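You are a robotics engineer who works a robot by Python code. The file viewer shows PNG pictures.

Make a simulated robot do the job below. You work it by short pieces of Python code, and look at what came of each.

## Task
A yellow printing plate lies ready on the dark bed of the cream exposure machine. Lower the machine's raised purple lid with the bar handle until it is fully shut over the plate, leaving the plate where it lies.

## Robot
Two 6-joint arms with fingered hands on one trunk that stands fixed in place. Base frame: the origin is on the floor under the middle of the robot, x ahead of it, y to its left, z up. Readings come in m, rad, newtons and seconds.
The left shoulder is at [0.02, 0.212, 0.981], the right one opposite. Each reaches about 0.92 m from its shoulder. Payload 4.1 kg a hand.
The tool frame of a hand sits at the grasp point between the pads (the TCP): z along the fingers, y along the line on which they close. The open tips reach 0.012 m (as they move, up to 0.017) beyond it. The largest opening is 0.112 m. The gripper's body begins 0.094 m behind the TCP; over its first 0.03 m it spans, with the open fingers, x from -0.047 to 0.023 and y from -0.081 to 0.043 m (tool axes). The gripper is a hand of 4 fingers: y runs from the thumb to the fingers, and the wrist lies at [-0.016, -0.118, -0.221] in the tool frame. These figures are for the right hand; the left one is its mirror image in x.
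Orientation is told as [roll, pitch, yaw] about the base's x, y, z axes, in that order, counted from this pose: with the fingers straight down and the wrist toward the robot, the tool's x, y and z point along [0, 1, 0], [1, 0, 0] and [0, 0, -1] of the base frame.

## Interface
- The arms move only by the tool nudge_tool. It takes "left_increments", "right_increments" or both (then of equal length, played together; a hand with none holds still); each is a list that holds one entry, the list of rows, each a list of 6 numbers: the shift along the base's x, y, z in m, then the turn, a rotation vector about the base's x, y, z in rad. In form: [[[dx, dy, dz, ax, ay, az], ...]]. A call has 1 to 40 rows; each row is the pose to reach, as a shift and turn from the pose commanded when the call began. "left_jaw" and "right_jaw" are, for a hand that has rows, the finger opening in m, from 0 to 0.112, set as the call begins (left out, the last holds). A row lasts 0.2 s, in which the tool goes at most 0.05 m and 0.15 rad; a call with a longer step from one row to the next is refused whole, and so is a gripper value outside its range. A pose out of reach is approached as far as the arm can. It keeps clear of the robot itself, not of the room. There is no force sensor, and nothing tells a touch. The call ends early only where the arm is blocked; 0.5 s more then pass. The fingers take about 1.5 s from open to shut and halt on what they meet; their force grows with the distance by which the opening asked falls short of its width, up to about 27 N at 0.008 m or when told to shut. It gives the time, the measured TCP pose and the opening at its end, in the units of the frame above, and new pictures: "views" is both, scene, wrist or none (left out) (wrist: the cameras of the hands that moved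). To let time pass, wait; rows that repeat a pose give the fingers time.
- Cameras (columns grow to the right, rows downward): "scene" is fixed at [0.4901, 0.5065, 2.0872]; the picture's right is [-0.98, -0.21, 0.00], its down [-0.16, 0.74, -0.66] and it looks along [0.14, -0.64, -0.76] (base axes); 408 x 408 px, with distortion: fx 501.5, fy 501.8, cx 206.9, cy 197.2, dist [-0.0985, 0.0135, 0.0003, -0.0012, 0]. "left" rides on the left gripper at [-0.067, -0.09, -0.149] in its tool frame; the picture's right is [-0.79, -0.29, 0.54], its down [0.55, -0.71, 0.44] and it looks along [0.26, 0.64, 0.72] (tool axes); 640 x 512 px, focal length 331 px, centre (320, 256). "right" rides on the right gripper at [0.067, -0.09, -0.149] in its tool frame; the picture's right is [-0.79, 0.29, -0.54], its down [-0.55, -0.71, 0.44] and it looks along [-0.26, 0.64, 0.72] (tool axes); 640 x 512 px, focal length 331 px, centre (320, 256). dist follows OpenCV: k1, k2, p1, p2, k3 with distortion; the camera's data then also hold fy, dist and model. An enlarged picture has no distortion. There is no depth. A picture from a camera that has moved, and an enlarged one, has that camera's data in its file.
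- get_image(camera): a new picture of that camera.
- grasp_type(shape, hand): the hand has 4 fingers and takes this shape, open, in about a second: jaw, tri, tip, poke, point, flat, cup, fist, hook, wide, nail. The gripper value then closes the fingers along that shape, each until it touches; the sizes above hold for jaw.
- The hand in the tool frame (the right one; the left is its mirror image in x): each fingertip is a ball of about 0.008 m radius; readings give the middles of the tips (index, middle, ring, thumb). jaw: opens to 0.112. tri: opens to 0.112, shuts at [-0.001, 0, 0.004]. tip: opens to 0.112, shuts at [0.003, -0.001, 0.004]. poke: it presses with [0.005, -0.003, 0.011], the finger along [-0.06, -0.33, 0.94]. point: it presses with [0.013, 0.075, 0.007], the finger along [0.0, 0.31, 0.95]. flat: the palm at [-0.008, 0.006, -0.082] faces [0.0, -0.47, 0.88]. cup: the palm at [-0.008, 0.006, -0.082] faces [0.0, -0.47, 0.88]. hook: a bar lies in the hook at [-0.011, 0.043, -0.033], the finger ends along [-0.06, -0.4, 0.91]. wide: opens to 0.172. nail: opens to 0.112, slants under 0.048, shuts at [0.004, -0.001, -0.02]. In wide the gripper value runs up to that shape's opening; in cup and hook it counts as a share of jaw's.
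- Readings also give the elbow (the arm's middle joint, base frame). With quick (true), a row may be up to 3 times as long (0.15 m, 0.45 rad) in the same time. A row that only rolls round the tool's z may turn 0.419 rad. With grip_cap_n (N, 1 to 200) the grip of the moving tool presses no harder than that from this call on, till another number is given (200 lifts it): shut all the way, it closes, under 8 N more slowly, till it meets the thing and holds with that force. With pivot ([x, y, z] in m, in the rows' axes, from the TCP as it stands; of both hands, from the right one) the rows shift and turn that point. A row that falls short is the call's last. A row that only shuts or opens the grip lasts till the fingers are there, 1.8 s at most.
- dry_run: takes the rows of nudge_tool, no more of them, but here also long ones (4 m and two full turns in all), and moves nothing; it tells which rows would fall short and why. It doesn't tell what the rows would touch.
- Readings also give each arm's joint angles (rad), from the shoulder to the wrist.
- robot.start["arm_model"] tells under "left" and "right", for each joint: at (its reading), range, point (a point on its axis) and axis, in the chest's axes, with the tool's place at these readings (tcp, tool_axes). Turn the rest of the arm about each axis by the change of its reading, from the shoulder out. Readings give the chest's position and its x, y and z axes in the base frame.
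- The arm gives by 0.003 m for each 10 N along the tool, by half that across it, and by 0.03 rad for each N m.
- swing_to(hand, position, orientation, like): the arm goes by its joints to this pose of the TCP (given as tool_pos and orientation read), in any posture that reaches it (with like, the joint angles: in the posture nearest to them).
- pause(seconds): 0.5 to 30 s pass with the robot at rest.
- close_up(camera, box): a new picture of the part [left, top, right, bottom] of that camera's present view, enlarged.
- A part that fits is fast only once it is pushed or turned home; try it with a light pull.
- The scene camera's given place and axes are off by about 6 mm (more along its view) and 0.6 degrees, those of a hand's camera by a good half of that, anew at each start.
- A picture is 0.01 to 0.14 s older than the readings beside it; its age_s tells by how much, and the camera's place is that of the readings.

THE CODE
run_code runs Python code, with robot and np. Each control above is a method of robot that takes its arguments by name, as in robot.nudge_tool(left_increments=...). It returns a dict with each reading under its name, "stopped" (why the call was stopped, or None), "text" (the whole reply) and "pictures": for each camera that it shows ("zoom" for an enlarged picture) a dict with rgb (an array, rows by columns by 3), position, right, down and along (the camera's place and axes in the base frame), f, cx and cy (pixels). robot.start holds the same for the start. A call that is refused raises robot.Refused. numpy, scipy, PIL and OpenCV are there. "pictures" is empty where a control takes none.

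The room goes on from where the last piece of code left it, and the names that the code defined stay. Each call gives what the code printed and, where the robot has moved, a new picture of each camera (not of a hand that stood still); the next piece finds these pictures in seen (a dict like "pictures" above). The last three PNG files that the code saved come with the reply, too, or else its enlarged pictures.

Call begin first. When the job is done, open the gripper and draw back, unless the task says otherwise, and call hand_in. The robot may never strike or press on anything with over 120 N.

Request:
begin()

```text
The code runs in /workdir/runs/start0.
t: 0.0
left_tool_pos: [0.3935, 0.2117, 1.1834]
left_orientation: [0.0, 0.0, -0.002]
left_opening: 0.1118
left_shape: jaw
left_fingertips: [[-0.0118, 0.0628, 0.0038], [0.0105, 0.0642, 0.004], [0.0332, 0.0641, -0.0001], [-0.0005, -0.0638, 0.0027]]
left_joint angles: [-0.637, -0.113, 0.0, 1.85, -0.698, 1.115, 0.74]
left_elbow: [0.0135, 0.3453, 1.3325]
right_tool_pos: [0.3948, -0.213, 1.183]
right_orientation: [0.0, 0.001, 0.0]
right_opening: 0.1115
right_shape: jaw
right_fingertips: [[0.0116, 0.0636, 0.0042], [-0.0105, 0.0638, 0.003], [-0.0345, 0.0642, -0.0004], [0.0006, -0.0641, 0.002]]
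right_joint angles: [-0.635, -0.113, 0.0, 1.85, -0.698, 1.115, 0.742]
right_elbow: [0.0161, -0.3419, 1.3336]
chest position: [-0.0013, -0.0006, 0.981]
chest axes: [[1.0, 0.0, 0.0], [0.0, 1.0, 0.0], [0.0, 0.0, 1.0]]
at 0 s; pictures: scene, right, left
```

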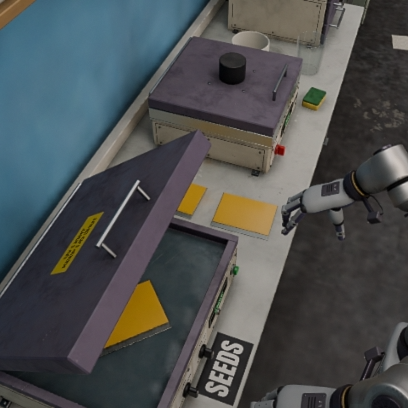

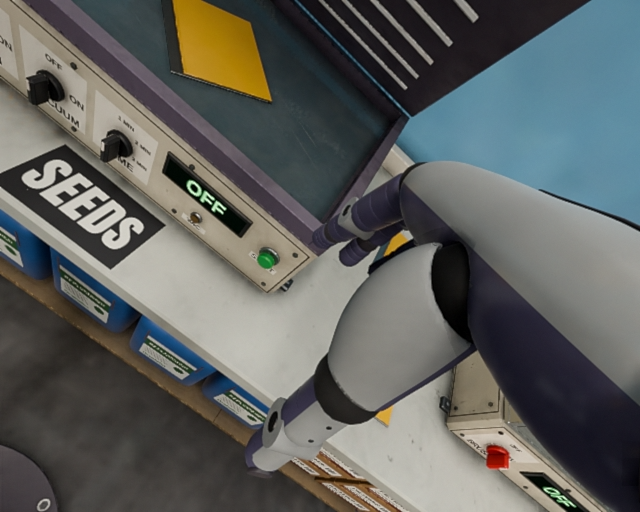

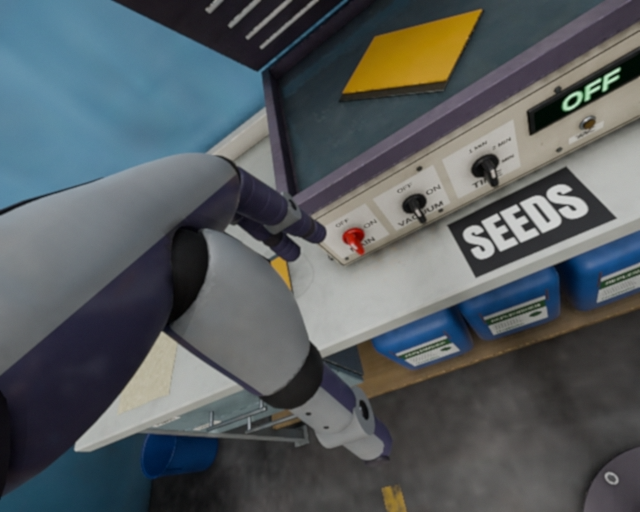

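```python
import json
print(robot.start.keys())
for k,v in robot.start['pictures'].items():
    print(k,{a:b for a,b in v.items() if a!='rgb'})
print(robot.start['arm_model'])
from PIL import Image
S0=robot.start['pictures']
z=robot.close_up(camera='scene',box=[0,110,290,400])
print({a:b for a,b in z['pictures']['zoom'].items() if a!='rgb'}, z['pictures']['zoom']['rgb'].shape)
z1=z['pictures']['zoom']
z=robot.close_up(camera='scene',box=[70,150,190,270])
z2=z['pictures']['zoom']
```

```text
dict_keys(['stopped', 'text', 't', 'left_tool_pos', 'left_orientation', 'left_opening', 'left_shape', 'left_fingertips', 'left_joint angles', 'left_elbow', 'right_tool_pos', 'right_orientation', 'right_opening', 'right_shape', 'right_fingertips', 'right_joint angles', 'right_elbow', 'chest position', 'chest axes', 'pictures', 'arm_model'])
scene {'position': array([0.4901, 0.5065, 2.0872]), 'right': array([-0.9768, -0.2143,  0.    ]), 'down': array([-0.1618,  0.7378, -0.6554]), 'along': array([ 0.1404, -0.6401, -0.7553]), 'f': 501.5, 'cx': 206.9, 'cy': 197.2, 'fy': 501.8, 'dist': array([-0.0985,  0.0135,  0.0003, -0.0012,  0.    ]), 'model': 'radial', 'age_s': 0.079}
right {'position': array([ 0.3044, -0.1452,  1.331 ]), 'right': array([ 0.2873, -0.792 ,  0.5389]), 'down': array([-0.7095, -0.5539, -0.4357]), 'along': array([ 0.6435, -0.2572, -0.721 ]), 'f': 330.9, 'cx': 320.0, 'cy': 256.0, 'age_s': 0.034}
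left {'position': array([0.3026, 0.1452, 1.3309]), 'right': array([-0.2867, -0.7922, -0.5387]), 'down': array([-0.7096,  0.5534, -0.4361]), 'along': array([ 0.6436,  0.2572, -0.7208]), 'f': 330.9, 'cx': 320.0, 'cy': 256.0, 'age_s': 0.038}
{'left': {'at': [-0.63635, -0.11432, 0.0, 1.8497, -0.69813, 1.11457, 0.74072], 'range': [[-2.25147, 2.25147], [-1.46608, 2.05949], [0.0, 0.0], [0.03491, 2.56563], [-2.86234, 2.86234], [-2.00713, 2.00713], [-3.00197, 3.00197]], 'point': [[0.02, 0.1566, -0.1514], [0.02, 0.2119, 0.0], [0.0098, 0.2571, 0.1016], [0.0149, 0.3437, 0.35], [0.091, 0.2981, 0.3891], [0.2763, 0.2284, 0.4235], [0.3184, 0.2283, 0.3676]], 'axis': [[0.0, 0.3429, 0.9394], [0.5942, 0.7556, -0.2758], [0.0, 0.0, 0.0], [0.5942, 0.7556, -0.2758], [-0.7935, 0.6068, -0.0471], [0.5399, 0.7374, 0.4058], [-0.6018, 0.0011, 0.7987]], 'slides': [False, False, False, False, False, False, False], 'tcp': [0.3944, 0.2117, 0.2021], 'tool_axes': [[0.0012, 1.0, -0.0004], [1.0, -0.0012, -0.0001], [-0.0001, -0.0004, -1.0]]}, 'right': {'at': [-0.63565, -0.11414, 0.0, 1.84935, -0.69883, 1.11492, 0.74107], 'range': [[-2.25147, 2.25147], [-1.46608, 2.05949], [0.0, 0.0], [0.03491, 2.56563], [-2.86234, 2.86234], [-2.00713, 2.00713], [-3.00197, 3.00197]], 'point': [[0.02, -0.1566, -0.1514], [0.02, -0.2119, 0.0], [0.0098, -0.2571, 0.1016], [0.0149, -0.3436, 0.35], [0.0911, -0.2981, 0.3891], [0.2764, -0.2285, 0.4235], [0.3185, -0.2285, 0.3676]], 'axis': [[0.0, 0.3429, -0.9394], [-0.5938, 0.7559, 0.2759], [0.0, 0.0, 0.0], [-0.5938, 0.7559, 0.2759], [0.7938, 0.6064, 0.047], [-0.5394, 0.7376, -0.4063], [0.6018, 0.0001, -0.7987]], 'slides': [False, False, False, False, False, False, False], 'tcp': [0.3946, -0.212, 0.2021], 'tool_axes': [[-0.0003, 1.0, -0.0001], [1.0, 0.0003, 0.0], [0.0, -0.0001, -1.0]]}}
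{'position': array([0.4901, 0.5065, 2.0872]), 'right': array([-0.9768, -0.2143,  0.    ]), 'down': array([-0.1618,  0.7378, -0.6554]), 'along': array([ 0.1404, -0.6401, -0.7553]), 'f': 685.8, 'cx': 291.8, 'cy': 121.6, 'age_s': 0.079} (408, 408, 3)
at 0 s; pictures: 002_zoom.png, 003_zoom.png
```

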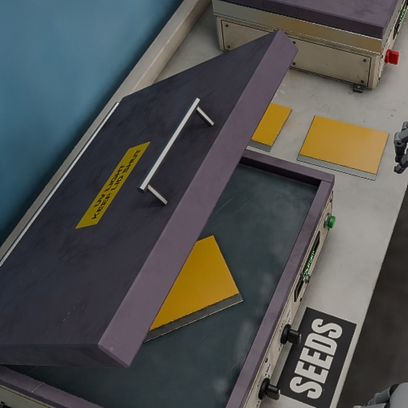

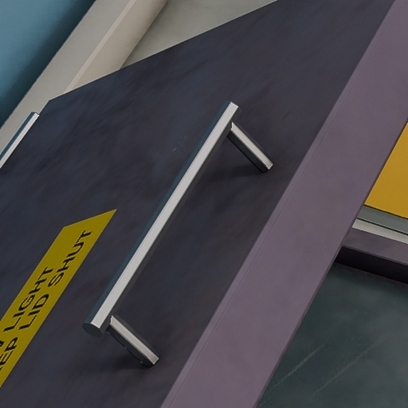

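```python
import cv2
def ray(c,u,v):
    if 'dist' in c:
        K=np.array([[c['f'],0,c['cx']],[0,c['fy'],c['cy']],[0,0,1]])
        x,y=cv2.undistortPoints(np.array([[[u,v]]],float),K,np.array(c['dist']))[0,0]
    else:
        x=(u-c['cx'])/c['f'];y=(v-c['cy'])/c['f']
    d=c['along']+x*c['right']+y*c['down']
    return np.array(c['position']),d/np.linalg.norm(d)
def tri(*obs):
    A=np.zeros((3,3));b=np.zeros(3);rs=[ray(*o) for o in obs]
    for p,d in rs:
        M=np.eye(3)-np.outer(d,d);A+=M;b+=M@p
    X=np.linalg.solve(A,b)
    return X,[round(float(np.linalg.norm(np.cross(X-p,d))),4) for p,d in rs]
def proj(c,X):
    r=np.array(X)-c['position'];x=r@c['right']/(r@c['along']);y=r@c['down']/(r@c['along'])
    if 'dist' in c:
        k1,k2,p1,p2,k3=c['dist'];r2=x*x+y*y;s=1+k1*r2+k2*r2*r2
        x,y=x*s+2*p1*x*y+p2*(r2+2*x*x),y*s+p1*(r2+2*y*y)+2*p2*x*y
    return np.array([c['cx']+c['f']*x,c['cy']+c.get('fy',c['f'])*y])
def onz(c,u,v,z):
    p,d=ray(c,u,v);return p+d*(z-p[2])/d[2]
def crop(c,box,s,name):
    im=Image.fromarray(c['rgb']).crop(box);im=im.resize((im.width*s,im.height*s),Image.BICUBIC);im.save(name)
crop(S0['scene'],(0,100,300,408),3,'s.png')
crop(S0['right'],(140,0,460,320),3,'r.png')
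crop(S0['left'],(220,0,540,320),3,'l.png')
```

```text
at 0 s; pictures: s.png, r.png, l.png
```

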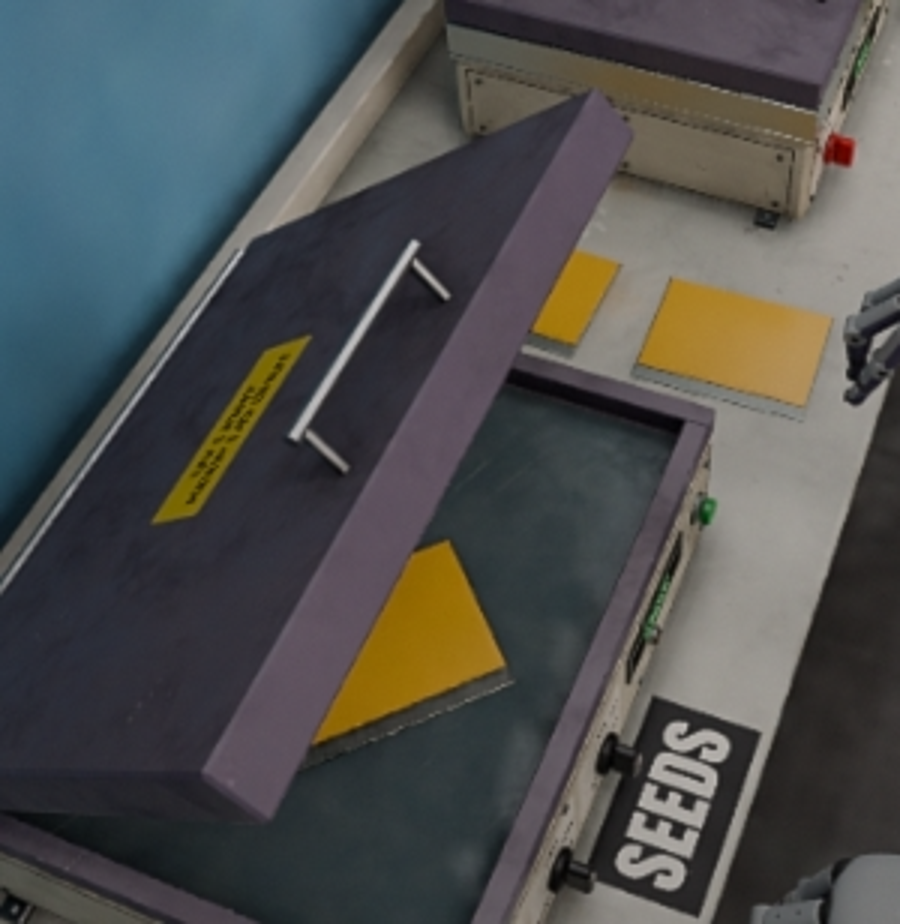

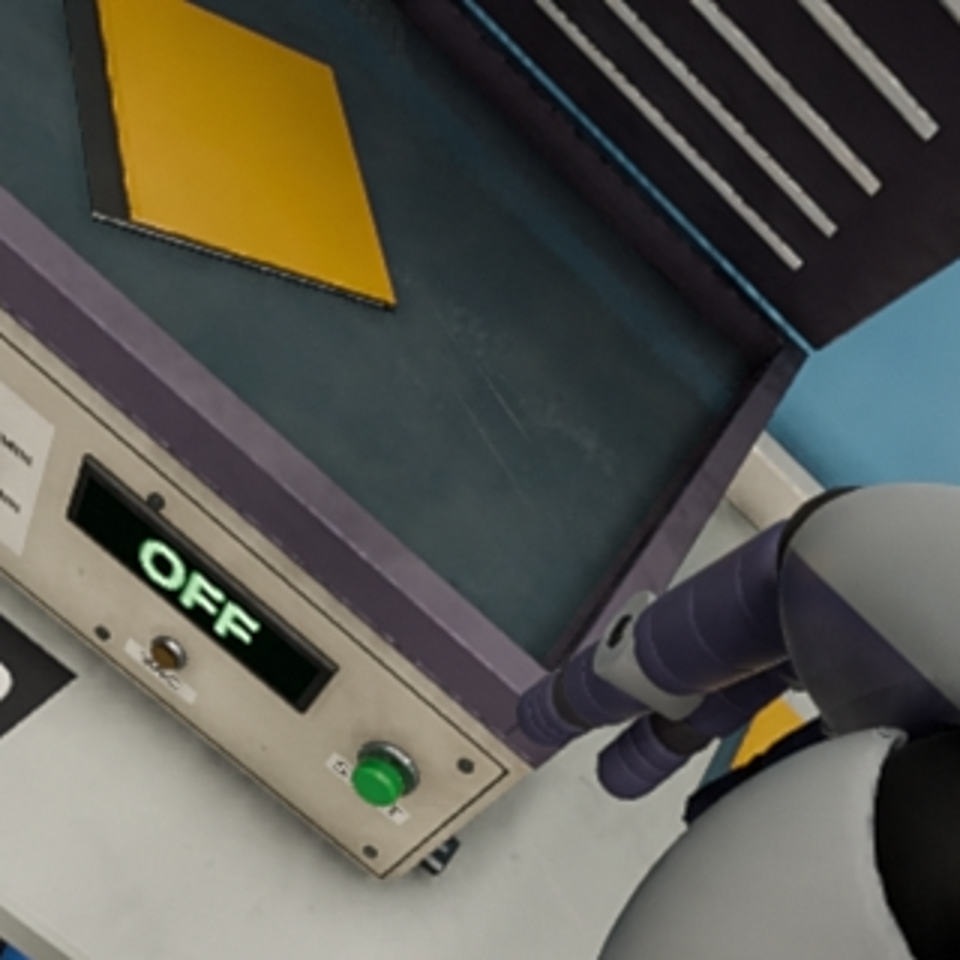

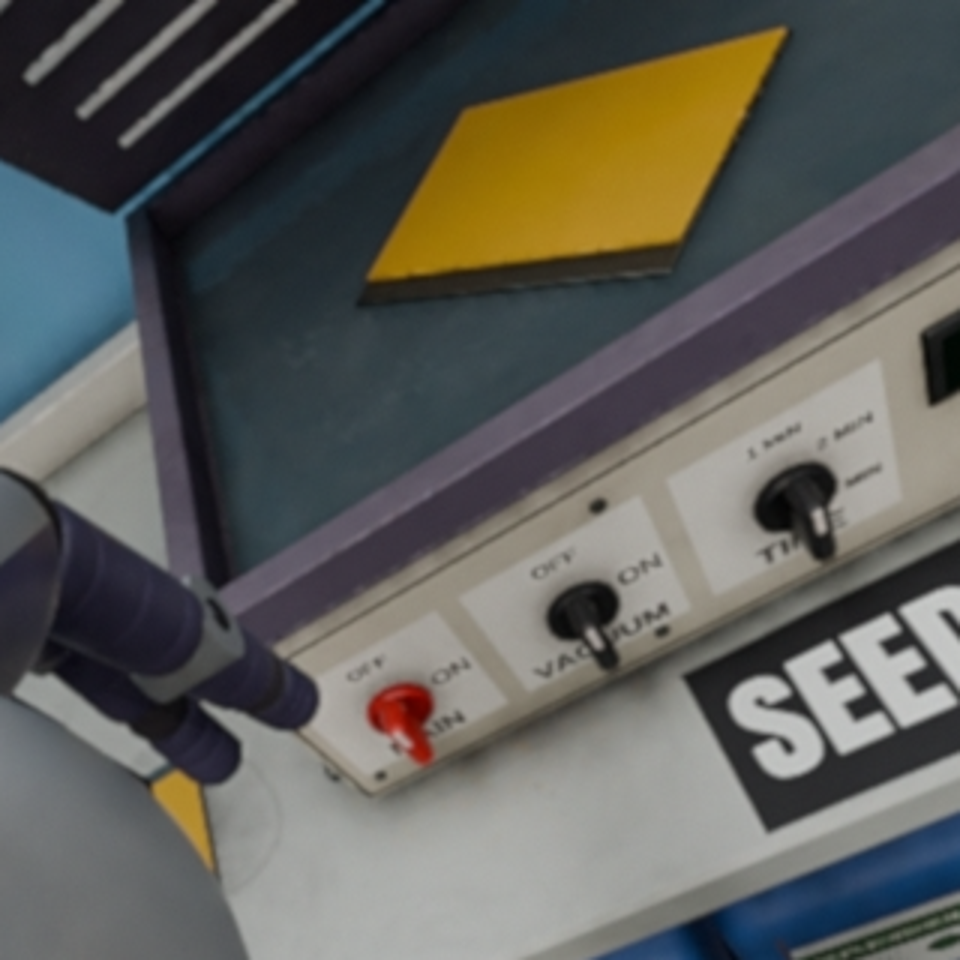

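```python
sc,rc,lc=S0['scene'],S0['right'],S0['left']
def s_(u,v):return (sc,u/3-.33,100+v/3-.33)
def r_(u,v):return (rc,140+u/3-.33,v/3-.33)
def l_(u,v):return (lc,220+u/3-.33,v/3-.33)
print('plate A',tri(s_(449,540),r_(395,303),l_(786,29)))
print('plate B',tri(s_(505,665),r_(131,220),l_(683,240)))
print('plate C',tri(r_(331,66),l_(464,110)))
print('green',tri(s_(709,511),r_(378,780)))
print('inner front right',tri(s_(685,421),r_(546,668)))
print('seeds',tri(s_(655,697),r_(76,677)))
print('seeds2',tri(s_(760,733),(rc,110,268),(lc,615,217)))
print('seeds3',tri(s_(704,917),(lc,476,277)))
for z in (0.95,0.97,0.99,1.0,1.01,1.02):
    print(z,'BR',onz(*r_(806,353),z),'BL',onz(*l_(127,218),z),'FR',onz(*s_(713,410),z),'FLin',onz(*l_(222,588),z))
```

```text
plate A (array([ 0.76101402, -0.09093261,  1.04058686]), [0.0032, 0.004, 0.0042])
plate B (array([0.686581  , 0.00601952, 1.04015206]), [0.0044, 0.0051, 0.0049])
plate C (array([0.87986937, 0.01537302, 1.05083613]), [0.0009, 0.0009])
green (array([ 0.56732683, -0.20642365,  0.97055837]), [0.0028, 0.0028])
inner front right (array([ 0.59678083, -0.23129701,  1.0596943 ]), [0.0039, 0.0039])
seeds (array([ 0.58449962, -0.06717923,  0.88087244]), [0.0031, 0.0031])
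seeds2 (array([ 0.48829392, -0.05389014,  0.8821836 ]), [0.0043, 0.0036, 0.0023])
seeds3 (array([0.5104639 , 0.10862618, 0.88153985]), [0.0002, 0.0002])
0.95 BR [ 1.2869527 -0.3735937  0.95     ] BL [1.38060395 0.23329536 0.95      ] FR [ 0.58656501 -0.33324241  0.95      ] FLin [0.8091223  0.28481058 0.95      ]
0.97 BR [ 1.23537513 -0.36160453  0.97      ] BL [1.32400096 0.22866972 0.97      ] FR [ 0.58486847 -0.31847381  0.97      ] FLin [0.78252622 0.27748002 0.97      ]
0.99 BR [ 1.18379756 -0.34961536  0.99      ] BL [1.26739797 0.22404408 0.99      ] FR [ 0.58317194 -0.30370522  0.99      ] FLin [0.75593015 0.27014946 0.99      ]
1.0 BR [ 1.15800878 -0.34362077  1.        ] BL [1.23909648 0.22173126 1.        ] FR [ 0.58232367 -0.29632092  1.        ] FLin [0.74263211 0.26648418 1.        ]
1.01 BR [ 1.13221999 -0.33762619  1.01      ] BL [1.21079498 0.21941843 1.01      ] FR [ 0.5814754  -0.28893662  1.01      ] FLin [0.72933407 0.26281889 1.01      ]
1.02 BR [ 1.10643121 -0.3316316   1.02      ] BL [1.18249348 0.21710561 1.02      ] FR [ 0.58062714 -0.28155232  1.02      ] FLin [0.71603603 0.25915361 1.02      ]
at 0 s; pictures: none, as the robot has not moved
```

```python
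z=1.062
BR=onz(*r_(806,353),z);BL=onz(*l_(127,218),z);FR=onz(*s_(713,410),z)
print(BR,BL,FR)
W=(BL-BR)/np.linalg.norm(BL-BR);U=np.array([W[1],-W[0],0]);Z=np.array([0,0,1.])
print(W,U,np.linalg.norm(BL-BR))
O=(BL+BR)/2
def loc(X):r=X-O;return np.round([r@U,r@W,r[2]],4)
def onw(c,u,v,w):
    p,d=ray(c,u,v);return p+d*(w-(p-O)@W)/(d@W)
hw=np.linalg.norm(BL-BR)/2
print('FR',loc(FR))
for n,o,w in [('TFR',s_(594,89),-hw),('BFR',s_(633,133),-hw),('TBR',s_(250,241),-hw),('TFL',s_(204,773),hw),('BFL',s_(271,820),hw),('lidBR',r_(814,350),-hw),('lidR',r_(960,258),-hw),('lidBL',l_(112,213),hw),('lidL',l_(0,160),hw)]:
    print(n,loc(onw(*o,w)))
for h in (0.06,0.07,0.08,0.09):
    print(h,loc(onw(*s_(415,243),-h)),loc(onw(*s_(294,437),h)),'posts',loc(onw(*s_(447,297),-h+.01)),loc(onw(*s_(345,470),h-.01)))
```

```text
[ 0.99811831 -0.30645434  1.062     ] [1.06362721 0.20739176 1.062     ] [ 0.57706441 -0.25053827  1.062     ]
[0.12646381 0.99197122 0.        ] [ 0.99197122 -0.12646381  0.        ] 0.5180050548934513
FR [-0.4247 -0.2568  0.    ]
TFR [-0.3214 -0.259   0.3259]
BFR [-0.3505 -0.259   0.2932]
TBR [ 0.0086 -0.259   0.0511]
TFL [-0.2963  0.259   0.2807]
BFL [-0.3283  0.259   0.2451]
lidBR [-0.0231 -0.259   0.0138]
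lidR [-0.1883 -0.259   0.1482]
lidBL [-0.0275  0.259   0.0184]
lidL [-0.1567  0.259   0.1183]
0.06 [-0.2795 -0.06    0.3548] [-0.2488  0.06    0.2961] posts [-0.3023 -0.05    0.3243] [-0.2719  0.05    0.2592]
0.07 [-0.2734 -0.07    0.3425] [-0.2572  0.07    0.3134] posts [-0.2966 -0.06    0.3112] [-0.2796  0.06    0.2769]
0.08 [-0.2674 -0.08    0.3301] [-0.2657  0.08    0.3306] posts [-0.2909 -0.07    0.2981] [-0.2873  0.07    0.2945]
0.09 [-0.2614 -0.09    0.3178] [-0.2742  0.09    0.3478] posts [-0.2852 -0.08    0.2849] [-0.2951  0.08    0.3122]
at 0 s; pictures: none, as the robot has not moved
```

```python
from scipy.spatial.transform import Rotation as Rot
from scipy.optimize import least_squares
AM=robot.start['arm_model'];CH=np.array([0,0,0.981])
R0=np.array([[0,1,0],[1,0,0],[0,0,-1.]]).T
def Rof(o):return Rot.from_euler('xyz',o).as_matrix()@R0
def oOf(R):return Rot.from_matrix(R@R0.T).as_euler('xyz')
def fk(h,q,allp=False):
    m=AM[h];R=np.eye(3);t=np.zeros(3);P=[]
    for i in range(7):
        p=np.array(m['point'][i]);P.append(R@p+t+CH)
        a=np.array(m['axis'][i])
        if np.linalg.norm(a)<.5:continue
        Ri=Rot.from_rotvec(a/np.linalg.norm(a)*(q[i]-m['at'][i])).as_matrix()
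        t=R@(p-Ri@p)+t;R=R@Ri
    out=(R@np.array(m['tcp'])+t+CH,R@np.array(m['tool_axes']).T)
    return out+(P,) if allp else out
idx=[0,1,3,4,5,6]
def ik(h,p,R,q0=None):
    m=AM[h];q0=np.array(m['at'] if q0 is None else q0,float);rg=np.array(m['range'])[idx]
    def f(x):
        q=np.zeros(7);q[idx]=x;pp,RR=fk(h,q)
        return np.r_[pp-p,0.2*Rot.from_matrix(RR@R.T).as_rotvec()]
    s=least_squares(f,np.clip(q0[idx],rg[:,0]+1e-3,rg[:,1]-1e-3),bounds=(rg[:,0],rg[:,1]))
    q=np.zeros(7);q[idx]=s.x;return q,np.linalg.norm(s.fun)
def Rel(el,yaw=0,roll=0):
    # tool z at elevation el (deg), heading yaw (deg), roll about tool z
    return Rot.from_euler('z',yaw,degrees=True).as_matrix()@Rot.from_euler('y',-(90+el),degrees=True).as_matrix()@R0@Rot.from_euler('z',roll,degrees=True).as_matrix()
print(Rel(-30))
H=O-0.267*U+0.33*Z;print(H)
for h in ('left','right'):
    for el in (-10,-20,-25,-30,-35,-40):
        q,e=ik(h,H,Rel(el,-7.3));print(h,el,q.round(2),round(e,4))
for h,p,R in [('right',[0.55,-0.36,1.42],Rel(-45,45)),('left',[0.55,0.3,1.42],Rel(-45,-35))]:
    q,e=ik(h,np.array(p),R);print(h,q.round(2),round(e,4))
```

```text
[[ 0.         0.5        0.8660254]
 [ 1.         0.         0.       ]
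 [ 0.         0.8660254 -0.5      ]]
[ 0.76601644 -0.01576545  1.392     ]
left -10 [-0.41  0.83  0.    0.83 -2.86  0.5   2.47] 0.0039
left -20 [-0.45  0.82  0.    0.79 -2.45  0.36  2.07] 0.0
left -25 [-0.5   0.85  0.    0.71 -2.02  0.34  1.65] 0.0
left -30 [-0.58  0.95  0.    0.45 -1.4   0.41  1.  ] 0.0037
left -35 [-0.59  0.94  0.    0.46 -1.28  0.46  0.89] 0.0151
left -40 [-0.61  0.92  0.    0.45 -1.19  0.5   0.81] 0.0269
right -10 [-0.46  0.86  0.    0.87 -2.6   0.75  2.14] 0.0
right -20 [-0.52  0.87  0.    0.76 -2.22  0.65  1.78] 0.0
right -25 [-0.56  0.95  0.    0.56 -1.9   0.63  1.45] 0.0
right -30 [-0.59  0.99  0.    0.43 -1.66  0.64  1.2 ] 0.008
right -35 [-0.6   0.97  0.    0.44 -1.55  0.66  1.11] 0.0184
right -40 [-0.61  0.95  0.    0.44 -1.46  0.68  1.04] 0.0293
right [ 0.24  0.48  0.    0.06  0.85  1.47 -0.71] 0.0358
left [-0.02  0.45  0.    0.12  0.5   1.39 -0.58] 0.0023
at 0 s; pictures: none, as the robot has not moved
```

```python
def cam(h,p,R):
    s=1 if h=='right' else -1
    return dict(position=p+R@np.array([0.067*s,-0.09,-0.149]),right=R@np.array([-0.792,0.287*s,-0.539*s]),down=R@np.array([-0.554*s,-0.7095,0.4357]),along=R@np.array([-0.257*s,0.6435,0.721]),f=330.9,cx=320,cy=256)
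print(cam('right',np.array(robot.start['right_tool_pos']),R0))
```

```text
{'position': array([ 0.3048, -0.146 ,  1.332 ]), 'right': array([ 0.287, -0.792,  0.539]), 'down': array([-0.7095, -0.554 , -0.4357]), 'along': array([ 0.6435, -0.257 , -0.721 ]), 'f': 330.9, 'cx': 320, 'cy': 256}
at 0 s; pictures: none, as the robot has not moved
```

```python
def cam(h,p,R):
    s=1 if h=='right' else -1
    return dict(position=p+R@np.array([0.067*s,-0.09,-0.149]),right=R@np.array([-0.792,0.287*s,-0.539*s]),down=R@np.array([-0.554*s,-0.7095,0.4357]),along=R@np.array([-0.257*s,0.6435,0.721]),f=330.9,cx=320,cy=256)
print(cam('left',np.array(robot.start['left_tool_pos']),R0))
hinge=O+0.005*U+0.048*Z
for h,p,R in [('right',[0.5,-0.36,1.42],Rel(-45,15)),('right',[0.52,-0.42,1.36],Rel(-45,25)),('left',[0.52,0.25,1.45],Rel(-45,-10)),('left',[0.52,0.36,1.40],Rel(-45,-20))]:
    p=np.array(p);q,e=ik(h,p,R);c=cam(h,p,R);print(h,q.round(2),round(e,4),c['position'].round(3),proj(c,H).round(),proj(c,hinge).round(),proj(c,O-0.425*U).round())
```

```text
{'position': array([0.3035, 0.1447, 1.3324]), 'right': array([-0.287, -0.792, -0.539]), 'down': array([-0.7095,  0.554 , -0.4357]), 'along': array([ 0.6435,  0.257 , -0.721 ]), 'f': 330.9, 'cx': 320, 'cy': 256}
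right [-0.1  -0.    0.    0.95  0.13  0.85 -0.45] 0.0 [ 0.319 -0.339  1.462] [108. 144.] [133. 294.] [-213.  373.]
right [ 0.34  0.19  0.    0.68  0.74  1.18 -0.89] 0.0 [ 0.339 -0.431  1.402] [145. 116.] [169. 280.] [-135.  290.]
left [-0.52  0.02  0.    1.18 -0.66  0.69  0.27] 0.0 [0.342 0.213 1.492] [531. 181.] [542. 300.] [845. 502.]
left [ 0.01  0.07  0.    0.87  0.36  0.93 -0.64] 0.0 [0.338 0.355 1.442] [523. 131.] [518. 272.] [810. 363.]
at 0 s; pictures: none, as the robot has not moved
```

```python
last=robot.start
cmd={h:(np.array(AM[h]['tcp'])+CH,np.array(AM[h]['tool_axes']).T) for h in AM}
for h in cmd: cmd[h]=(cmd[h][0],Rot.from_matrix(cmd[h][1]).as_matrix())
def interp(p0,Ra,p1,Rb,n):
    rv=Rot.from_matrix(Rb@Ra.T).as_rotvec()
    return [(p0+(p1-p0)*t,Rot.from_rotvec(rv*t).as_matrix()@Ra) for t in np.linspace(0,1,n+1)[1:]]
def rows(h,poses):
    p0,Ra=cmd[h]
    return [[list(map(float,np.r_[p-p0,Rot.from_matrix(R@Ra.T).as_rotvec()])) for p,R in poses]]
def show(r):
    print('t',r['t'],'stopped',r['stopped'])
    for h in ('left','right'):
        p=np.array(r[h+'_tool_pos']);R=Rof(r[h+'_orientation'])
        print(h,p,'err',(p-cmd[h][0]).round(4),Rot.from_matrix(R@cmd[h][1].T).as_rotvec().round(3),'open',r[h+'_opening'],r[h+'_joint angles'])
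def play(paths,**kw):
    global last
    a={h+'_increments':rows(h,ps) for h,ps in paths.items()}
    r=robot.nudge_tool(**a,**kw);last=r
    for h,ps in paths.items():cmd[h]=ps[-1]
    show(r)
    if r['stopped']:print(r['text'])
    return r
def go(t,v=0.03,w=0.1,**kw):
    n=1
    for h,(p,R) in t.items():
        n=max(n,int(np.ceil(np.linalg.norm(np.array(p)-cmd[h][0])/v)),int(np.ceil(Rot.from_matrix(R@cmd[h][1].T).magnitude()/w)))
    return play({h:interp(*cmd[h],np.array(p,float),R,n) for h,(p,R) in t.items()},**kw)
T={'right':(np.array([0.5,-0.40,1.37]),Rel(-45,28)),'left':(np.array([0.52,0.28,1.45]),Rel(-45,-25))}
for h in T:
    d=robot.dry_run(**{h+'_increments':rows(h,interp(*cmd[h],*T[h],12))});print(d['text'])
```

```text
every row is in reach
right fingertips at the last pose, as now bent (base frame): [[0.536, -0.367, 1.411], [0.548, -0.387, 1.412], [0.556, -0.409, 1.415], [0.461, -0.421, 1.323]]
every row is in reach
left fingertips at the last pose, as now bent (base frame): [[0.558, 0.249, 1.491], [0.568, 0.27, 1.492], [0.575, 0.292, 1.495], [0.48, 0.299, 1.403]]
at 0 s; pictures: scene
```

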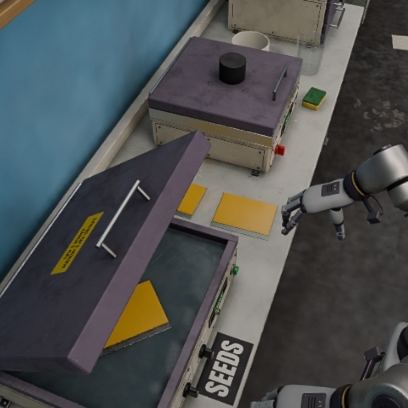

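```python
r=go(T,v=0.025,w=0.08)
```

```text
t 3.1 stopped None
left [0.5211 0.2803 1.4503] err [0.0011 0.0003 0.0003] [0.002 0.002 0.   ] open 0.1118 [-0.257, 0.162, 0.0, 0.667, 0.124, 1.025, -0.426]
right [ 0.4994 -0.4005  1.3702] err [-0.0006 -0.0005  0.0002] [-0.002 -0.003 -0.002] open 0.1116 [0.316, 0.138, 0.0, 0.723, 0.75, 1.211, -0.895]
at 3 s; pictures: scene, right, left
```

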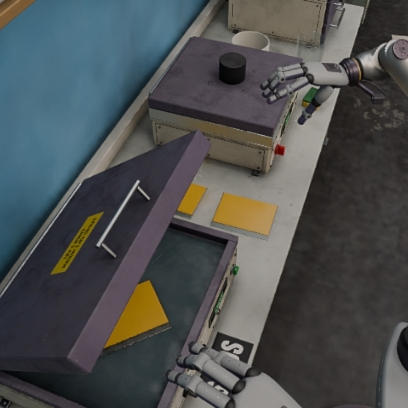

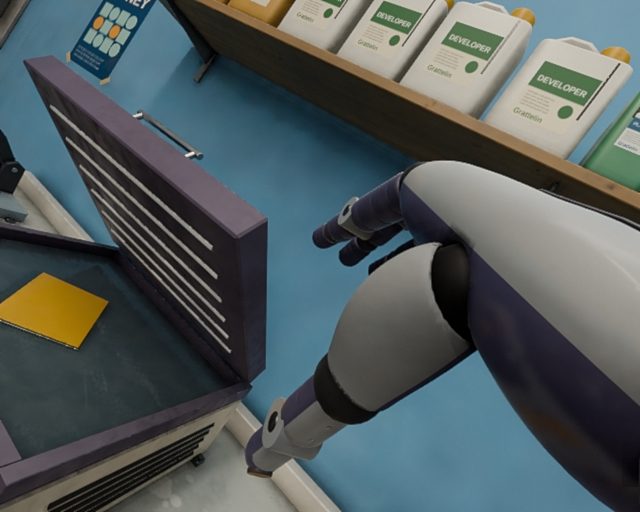

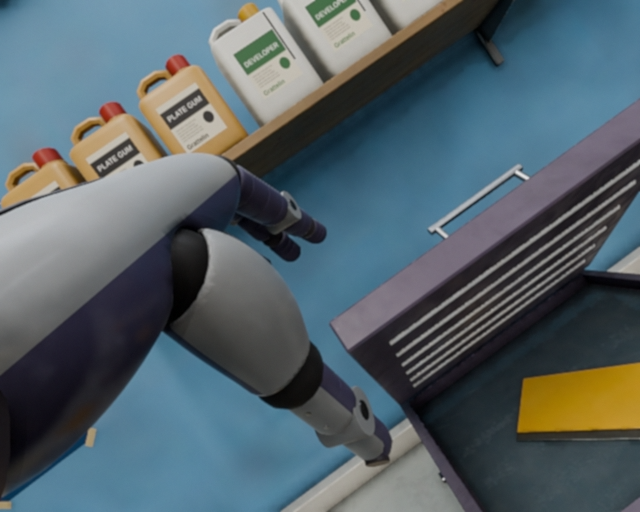

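```python
S1=dict(seen)
zr=robot.close_up(camera='right',box=[115,85,235,181])['pictures']['zoom']
zl=robot.close_up(camera='left',box=[410,145,550,257])['pictures']['zoom']
zr2=robot.close_up(camera='right',box=[110,195,400,427])['pictures']['zoom']
```

```text
at 3 s; pictures: 009_zoom.png, 010_zoom.png, 011_zoom.png
```

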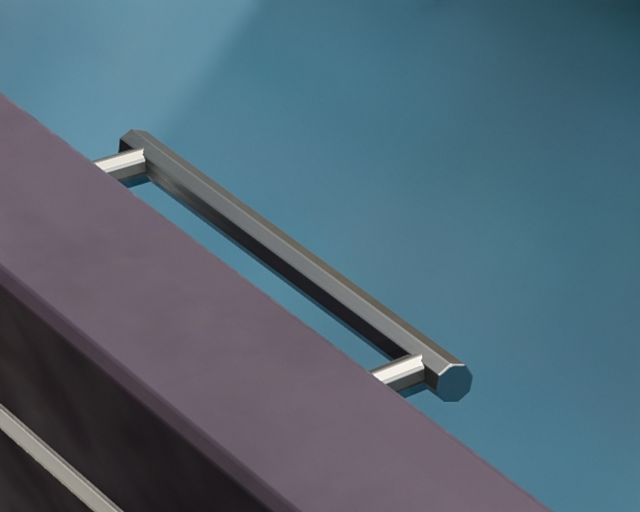

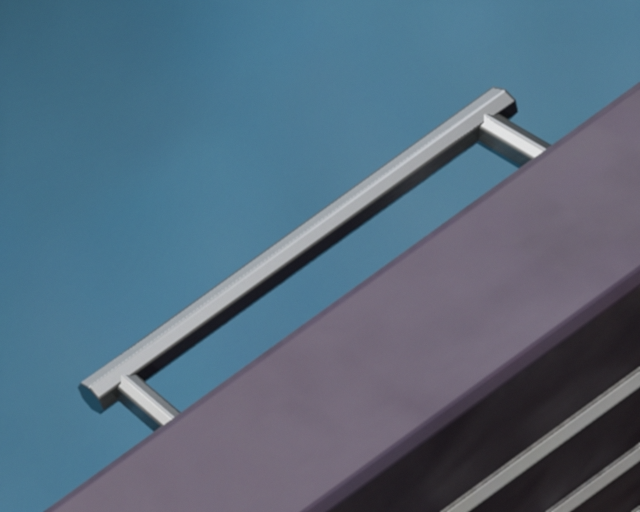

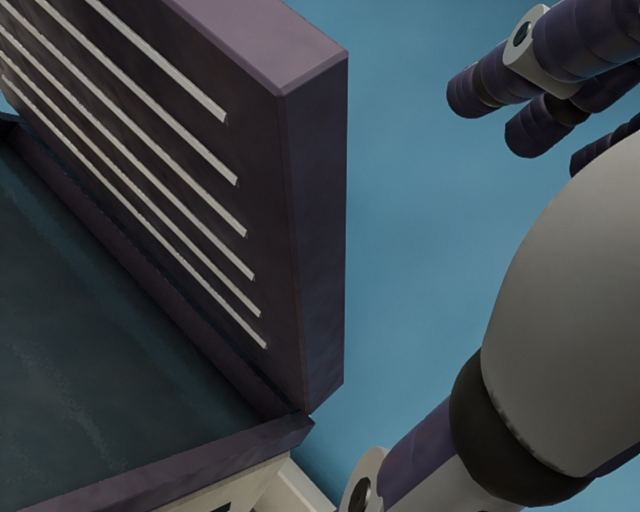

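```python
r1,l1=S1['right'],S1['left']
def P(n,*o):
    X,e=tri(*o);print(n,X.round(4),loc(X),e);return X
HR=P('barR',(zr,455,383),(zl,506,102),(z2,231,109))
HL=P('barL',(zr,133,143),(zl,91,399),(z2,92,329))
P('barR',(zr,455,383),(zl,506,102));P('barL',(zr,133,143),(zl,91,399))
TFR=P('TFR',(zr2,348,53),s_(594,89))
BFR=P('BFR',(zr2,281,97),s_(633,133))
TFL=P('TFL',(r1,53,56),(l1,330,322),s_(204,773))
BFL=P('BFL',(r1,24,61),(l1,348,350),s_(271,820))
TBR=P('TBR',(zr2,344,383),s_(250,241))
BBR=P('BBR',(zr2,309,414),r_(814,350))
BRt=P('boxBR',(zr2,314,421),r_(806,353))
BBL=P('BBL',(l1,399,403),l_(112,213))
print('bar dia',np.linalg.norm(HR-zr['position'])*37/zr['f'])
```

```text
barR [ 0.7486 -0.0883  1.3989] [-0.2751 -0.0741  0.3369] [0.0017, 0.0048, 0.0048]
barL [0.7707 0.0707 1.4001] [-0.2733  0.0863  0.3381] [0.003, 0.0038, 0.0041]
barR [ 0.7436 -0.0901  1.3993] [-0.2798 -0.0766  0.3373] [0.0004, 0.0004]
barL [0.7657 0.0691 1.4001] [-0.278   0.0841  0.3381] [0.0012, 0.0012]
TFR [ 0.6785 -0.2632  1.3894] [-0.3225 -0.2565  0.3274] [0.0008, 0.0008]
BFR [ 0.6498 -0.261   1.3544] [-0.3513 -0.258   0.2924] [0.0015, 0.0015]
TFL [0.7482 0.2608 1.3908] [-0.3197  0.2721  0.3288] [0.0046, 0.0037, 0.0035]
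BFL [0.7199 0.2645 1.3574] [-0.3482  0.2722  0.2954] [0.004, 0.0035, 0.0023]
TBR [ 1.0101 -0.3129  1.1073] [ 0.0127 -0.2639  0.0453] [0.0004, 0.0004]
BBR [ 0.9898 -0.3068  1.0706] [-0.0082 -0.2604  0.0086] [0.0004, 0.0004]
boxBR [ 1.0162 -0.3105  1.0554] [ 0.0185 -0.2607 -0.0066] [0.0004, 0.0004]
BBL [1.0687 0.2129 1.0702] [0.0043 0.2651 0.0082] [0.0012, 0.0012]
bar dia 0.011396895604453504
at 3 s; pictures: none, as the robot has not moved
```

```python
W=(HL-HR);W[2]=0;W/=np.linalg.norm(W);print(W,np.degrees(np.arctan2(-W[0],W[1])))
W2=TFL-TFR;print(np.degrees(np.arctan2(-W2[0],W2[1])))
YAW=-7.7
U=np.array([np.cos(np.radians(YAW)),np.sin(np.radians(YAW)),0]);W=np.array([-U[1],U[0],0])
B0=(HL+HR)/2-0.002*U
HG=O+0.014*U+0.042*Z;HG=HG+W*((B0-HG)@W)
def lidpt(X,th):return HG+Rot.from_rotvec(W*np.radians(th-40)).apply(X-HG)
print(B0,HG,lidpt(B0,0),lidpt(TFR,0),lidpt(BFR,0),lidpt(TFL,0))
for h in ('right','left'):
  q=None
  for th,el in [(40,-20),(35,-30),(30,-40),(25,-50),(25,-55),(20,-60),(15,-55),(10,-50),(5,-45),(0,-40),(0,-55)]:
    q,e=ik(h,lidpt(B0,th),Rel(el,YAW),q);print(h,th,el,q.round(2),round(e,4))
rng=np.random.default_rng(0)
best=[]
ql=np.array(last['left_joint angles'])
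rg=np.array(AM['left']['range'])
for i in range(12000):
    q=ql+rng.uniform(-1,1,7)*np.array([.6,.6,0,.6,1.5,.9,1.2]);q=np.clip(q,rg[:,0]*.9,rg[:,1]*.9)
    if q[3]<.35:continue
    p,R=fk('left',q);c=cam('left',p,R)
    pts=np.array([p+R@np.array([x,y,z]) for x in(-.03,.055) for y in(-.08,.08) for z in(-.14,.015)])
    L=np.array([[(x-HG)@U,(x-HG)@W,x[2]] for x in pts])
    if not(np.all(L[:,1]>.31) or np.all(L[:,0]<-.50)) or L[:,2].min()<1.1:continue
    ok=True
    for X in (B0,lidpt(B0,20),lidpt(B0,0),B0-0.1*U):
        if (X-c['position'])@c['along']<0.1:ok=False;break
        u,v=proj(c,X)
        if not(350<u<620 and 20<v<490):ok=False;break
    if not ok:continue
    d=B0-c['position'];d/=np.linalg.norm(d)
    best.append((-d@W,q,p,oOf(R),c['position']))
best.sort(key=lambda a:-a[0])
for b in best[:6]:print(round(b[0],2),*[x.round(2) for x in b[1:]])
```

```text
[0.13751638 0.99049949 0.        ] -7.904155437882984
-7.574950025495548
[ 0.75765021 -0.00854743  1.39946982] [ 1.04528331 -0.04743696  1.104     ] [0.63673174 0.00780138 1.14377376] [ 0.5743116  -0.24909921  1.10754253] [ 0.57454166 -0.2508467   1.06226567] [0.64330296 0.27495741 1.10794904]
right 40 -20 [-0.54  0.87  0.    0.75 -2.18  0.67  1.74] 0.0
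right 35 -30 [-0.6   0.78  0.    0.91 -1.95  0.74  1.58] 0.0
right 30 -40 [-0.66  0.74  0.    0.95 -1.68  0.81  1.39] 0.0
right 25 -50 [-0.7   0.75  0.    0.91 -1.42  0.9   1.19] 0.0
right 25 -55 [-0.73  0.93  0.    0.43 -1.15  1.06  0.82] 0.0008
right 20 -60 [-0.73  0.79  0.    0.79 -1.19  1.03  1.  ] 0.0
right 15 -55 [-0.7   0.62  0.    1.3  -1.53  0.89  1.46] 0.0
right 10 -50 [-0.66  0.56  0.    1.58 -1.83  0.89  1.82] 0.0
right 5 -45 [-0.63  0.55  0.    1.77 -2.09  0.97  2.1 ] 0.0
right 0 -40 [-0.59  0.58  0.    1.9  -2.29  1.09  2.32] 0.0
right 0 -55 [-0.64  0.56  0.    1.74 -1.87  0.89  1.96] 0.0
left 40 -20 [-0.45  0.78  0.    0.84 -2.48  0.35  2.11] 0.0
left 35 -30 [-0.5   0.67  0.    1.04 -2.11  0.39  1.78] 0.0
left 30 -40 [-0.57  0.62  0.    1.11 -1.68  0.46  1.39] 0.0
left 25 -50 [-0.63  0.62  0.    1.07 -1.28  0.59  1.04] 0.0
left 25 -55 [-0.66  0.71  0.    0.79 -0.98  0.75  0.71] 0.0
left 20 -60 [-0.66  0.65  0.    0.96 -0.99  0.76  0.77] 0.0
left 15 -55 [-0.6   0.5   0.    1.43 -1.5   0.55  1.34] 0.0
left 10 -50 [-0.52  0.44  0.    1.68 -2.06  0.52  1.89] 0.0
left 5 -45 [-0.45  0.43  0.    1.84 -2.47  0.61  2.28] 0.0
left 0 -40 [-0.4   0.46  0.    1.95 -2.73  0.79  2.52] 0.0
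left 0 -55 [-0.47  0.45  0.    1.83 -2.18  0.53  2.05] 0.0
0.66 [0.21 0.4  0.   0.35 0.51 1.63 0.1 ] [0.51 0.35 1.31] [-0.77 -0.14  0.01] [0.4  0.41 1.45]
0.64 [0.21 0.33 0.   0.48 0.54 1.68 0.16] [0.47 0.34 1.31] [-0.83 -0.03 -0.02] [0.38 0.41 1.46]
0.6 [ 0.22  0.22  0.    0.68  1.04  1.43 -1.59] [0.51 0.3  1.38] [ 0.8  -0.71 -1.54] [0.35 0.4  1.36]
0.6 [ 0.27  0.28  0.    0.46  0.71  1.47 -0.71] [0.5  0.37 1.36] [-0.13 -0.67 -0.54] [0.33 0.42 1.42]
0.59 [0.07 0.29 0.   0.42 0.44 1.41 0.33] [0.51 0.32 1.4 ] [-0.95 -0.24  0.19] [0.37 0.38 1.52]
0.59 [0.33 0.12 0.   0.83 0.82 1.69 0.18] [0.4  0.31 1.33] [-1.09  0.02 -0.1 ] [0.32 0.42 1.46]
at 3 s; pictures: none, as the robot has not moved
```

```python
pL=np.array([0.49,0.35,1.32]);RL=Rof([-0.85,-0.12,-0.05])
print(ik('left',pL,RL,ql))
c=cam('left',pL,RL);pR=np.array([0.58,0.01,1.38])
for X in (B0,lidpt(B0,20),lidpt(B0,0),pR,pR-0.1*U):print(proj(c,X).round())
T={'left':(pL,RL),'right':(pR,Rel(-25,YAW))}
for h in T:
    d=robot.dry_run(**{h+'_increments':rows(h,interp(*cmd[h],*T[h],12))});print(d['text'])
for p,R in interp(*cmd['right'],*T['right'],8):
    print(loc(p+R@np.array([0,0.081,0.012])),loc(p+R@np.array([-0.05,0.081,0.012])))
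```

```text
(array([0.26519935, 0.50443235, 0.        , 0.09263266, 0.65439364,
       1.82426003, 0.20711951]), np.float64(0.0005788277216591067))
[495. 105.]
[490. 207.]
[461. 295.]
[596. 173.]
[700. 225.]
every row is in reach
left fingertips at the last pose, as now bent (base frame): [[0.551, 0.336, 1.333], [0.555, 0.351, 1.316], [0.558, 0.369, 1.302], [0.427, 0.352, 1.311]]
right hand would fall short: row 5, 6, 7, 8, 9, 10, 11, 12 (row 5: the arm can't take that pose from this posture; short by 0.019 m and 0.035 rad; another posture of the arm reaches the last pose)
right fingertips at the last pose, as now bent (base frame): [[0.612, 0.018, 1.435], [0.609, -0.005, 1.436], [0.602, -0.027, 1.438], [0.555, 0.013, 1.321]]
[-0.422  -0.3328  0.3608] [-0.3961 -0.3755  0.3614]
[-0.4188 -0.2855  0.3648] [-0.3963 -0.3301  0.3658]
[-0.4161 -0.2383  0.3686] [-0.3971 -0.2846  0.3699]
[-0.4139 -0.1911  0.3724] [-0.3986 -0.2387  0.3738]
[-0.4121 -0.1439  0.3761] [-0.4006 -0.1925  0.3774]
[-0.4109 -0.0965  0.3797] [-0.4031 -0.1459  0.3807]
[-0.41   -0.049   0.3831] [-0.4062 -0.0989  0.3837]
[-0.4097 -0.0014  0.3863] [-0.4097 -0.0514  0.3863]
at 3 s; pictures: scene
```

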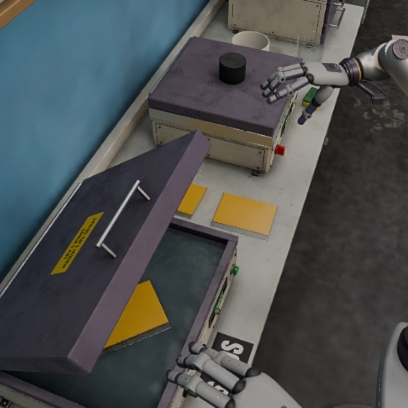

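```python
def chk(h,poses,q=None):
    q=np.array(last[h+'_joint angles']) if q is None else q
    for p,R in poses:
        q,e=ik(h,p,R,q);print(p.round(3),q.round(2),round(e,4))
    return q
via=(np.array([0.48,-0.12,1.30]),Rel(-65,-5))
pathR=interp(*cmd['right'],*via,12)+interp(*via,pR,Rel(-25,YAW),12)
chk('right',pathR[1::2])
pL=np.array([0.48,0.34,1.32]);RL=Rof([-0.85,-0.14,-0.12])
pathL=interp(*cmd['left'],pL,RL,24)
chk('left',pathL[5::6])
print(robot.dry_run(right_increments=rows('right',pathR),left_increments=rows('left',pathL))['text'])
```

```text
[ 0.497 -0.353  1.358] [ 0.07 -0.01  0.    1.06  0.45  0.92 -0.74] 0.0
[ 0.493 -0.307  1.347] [-0.21 -0.11  0.    1.35 -0.01  0.67 -0.32] 0.0
[ 0.49  -0.26   1.335] [-0.42 -0.14  0.    1.59 -0.58  0.58  0.28] 0.0
[ 0.487 -0.213  1.323] [-0.57 -0.11  0.    1.71 -0.97  0.69  0.74] 0.0
[ 0.483 -0.167  1.312] [-0.71 -0.03  0.    1.72 -1.13  0.87  1.01] 0.0
[ 0.48 -0.12  1.3 ] [-0.83  0.08  0.    1.68 -1.18  1.06  1.16] 0.0
[ 0.497 -0.098  1.313] [-0.84  0.11  0.    1.71 -1.35  1.02  1.31] 0.0
[ 0.513 -0.077  1.327] [-0.84  0.15  0.    1.73 -1.53  0.99  1.45] 0.0
[ 0.53  -0.055  1.34 ] [-0.83  0.2   0.    1.74 -1.71  0.99  1.6 ] 0.0
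[ 0.547 -0.033  1.353] [-0.81  0.26  0.    1.72 -1.88  1.    1.73] 0.0
[ 0.563 -0.012  1.367] [-0.8   0.33  0.    1.69 -2.04  1.03  1.84] 0.0
[0.58 0.01 1.38] [-0.78  0.41  0.    1.63 -2.19  1.07  1.93] 0.0
[0.51  0.295 1.418] [-0.13  0.21  0.    0.55  0.25  1.24 -0.3 ] 0.0
[0.5   0.31  1.385] [ 0.    0.29  0.    0.42  0.4   1.45 -0.17] 0.0
[0.49  0.325 1.352] [ 0.14  0.37  0.    0.29  0.55  1.65 -0.02] 0.0
[0.48 0.34 1.32] [0.27 0.46 0.   0.2  0.7  1.81 0.13] 0.0
every row is in reach
left fingertips at the last pose, as now bent (base frame): [[0.54, 0.322, 1.335], [0.545, 0.336, 1.318], [0.549, 0.354, 1.303], [0.417, 0.346, 1.309]]
right fingertips at the last pose, as now bent (base frame): [[0.612, 0.018, 1.435], [0.609, -0.005, 1.436], [0.602, -0.027, 1.438], [0.555, 0.013, 1.321]]
at 3 s; pictures: scene
```

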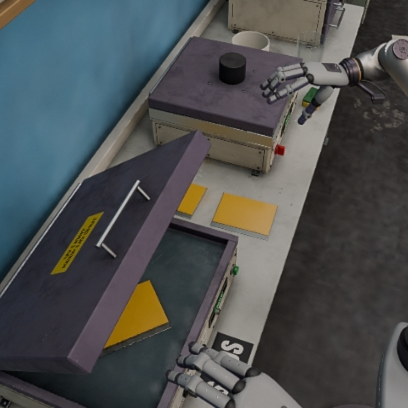

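```python
r=play({'right':pathR,'left':pathL})
```

```text
t 8.4 stopped None
left [0.4798 0.3396 1.32  ] err [-0.0002 -0.0004  0.    ] [-0.002  0.004  0.001] open 0.1118 [0.267, 0.456, 0.0, 0.208, 0.695, 1.808, 0.138]
right [0.5794 0.0096 1.378 ] err [-0.0006 -0.0004 -0.002 ] [-0.     0.002 -0.002] open 0.1116 [-0.78, 0.407, 0.0, 1.634, -2.187, 1.077, 1.936]
at 8 s; pictures: scene, right, left
```

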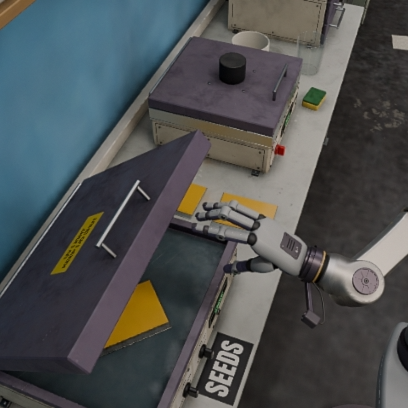

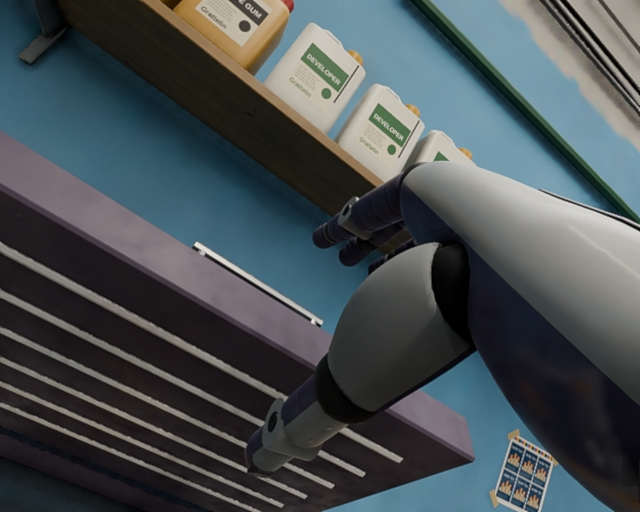

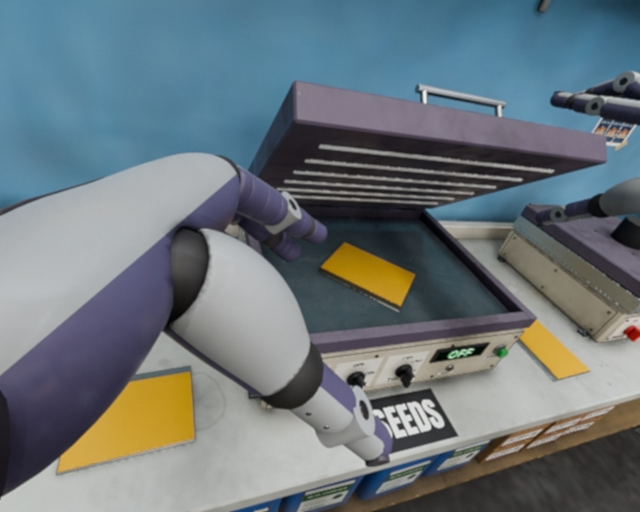

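```python
from PIL import ImageDraw
S2=dict(seen)
def toolgrid(c,name,h='right',x=0.0):
    p=np.array(last[h+'_tool_pos']);R=Rof(last[h+'_orientation'])
    # warp onto the tool's y-z plane, 4 px per mm
    zz,yy=np.meshgrid(np.linspace(-0.14,0.04,720),np.linspace(0.1,-0.1,800))
    X=p+x*R[:,0]+yy[...,None]*R[:,1]+zz[...,None]*R[:,2]
    r=X-c['position'];d=r@c['along']
    u=(c['cx']+c['f']*(r@c['right'])/d).astype('f4');v=(c['cy']+c['f']*(r@c['down'])/d).astype('f4')
    im=Image.fromarray(cv2.remap(c['rgb'],u,v,cv2.INTER_CUBIC));D=ImageDraw.Draw(im)
    for k in range(-140,41,20):D.line([((k+140)*4,0),((k+140)*4,800)],fill=(255,255,0));D.text(((k+140)*4+2,2),str(k),fill=(255,0,0))
    for k in range(-100,101,20):D.line([(0,(100-k)*4),(720,(100-k)*4)],fill=(255,255,0));D.text((2,(100-k)*4+2),str(k),fill=(255,0,0))
    im.save(name)
r=go({'right':(np.array([0.625,0.005,1.39]),Rel(-25,YAW))},v=0.015)
c=robot.close_up(camera='left',box=[440,60,640,260])['pictures']['zoom'];toolgrid(c,'open.png')
r=play({'right':[cmd['right']]},right_jaw=0.012);print(r['right_fingertips'])
c=robot.close_up(camera='left',box=[440,60,640,260])['pictures']['zoom'];toolgrid(c,'shut.png')
```

```text
t 9.7 stopped None
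left [0.4801 0.3397 1.3199] err [ 0.0001 -0.0003 -0.0001] [0.001 0.002 0.   ] open 0.1118 [0.265, 0.454, 0.0, 0.209, 0.693, 1.805, 0.134]
right [0.625  0.0032 1.389 ] err [ 0.     -0.0018 -0.001 ] [0.001 0.004 0.004] open 0.1116 [-0.712, 0.485, 0.0, 1.459, -2.187, 0.97, 1.885]
t 11.8 stopped None
left [0.4801 0.3396 1.3199] err [ 0.0001 -0.0004 -0.0001] [0.001 0.002 0.   ] open 0.1118 [0.265, 0.454, 0.0, 0.209, 0.695, 1.806, 0.134]
right [0.6247 0.0032 1.3891] err [-0.0003 -0.0018 -0.0009] [0.    0.001 0.001] open 0.0107 [-0.712, 0.485, 0.0, 1.461, -2.189, 0.972, 1.888]
[[0.0061, 0.015, 0.0051], [-0.0109, 0.013, 0.0042], [-0.0306, 0.0138, 0.0009], [-0.0004, -0.0154, 0.0034]]
at 12 s; pictures: scene, right, open.png, shut.png
```

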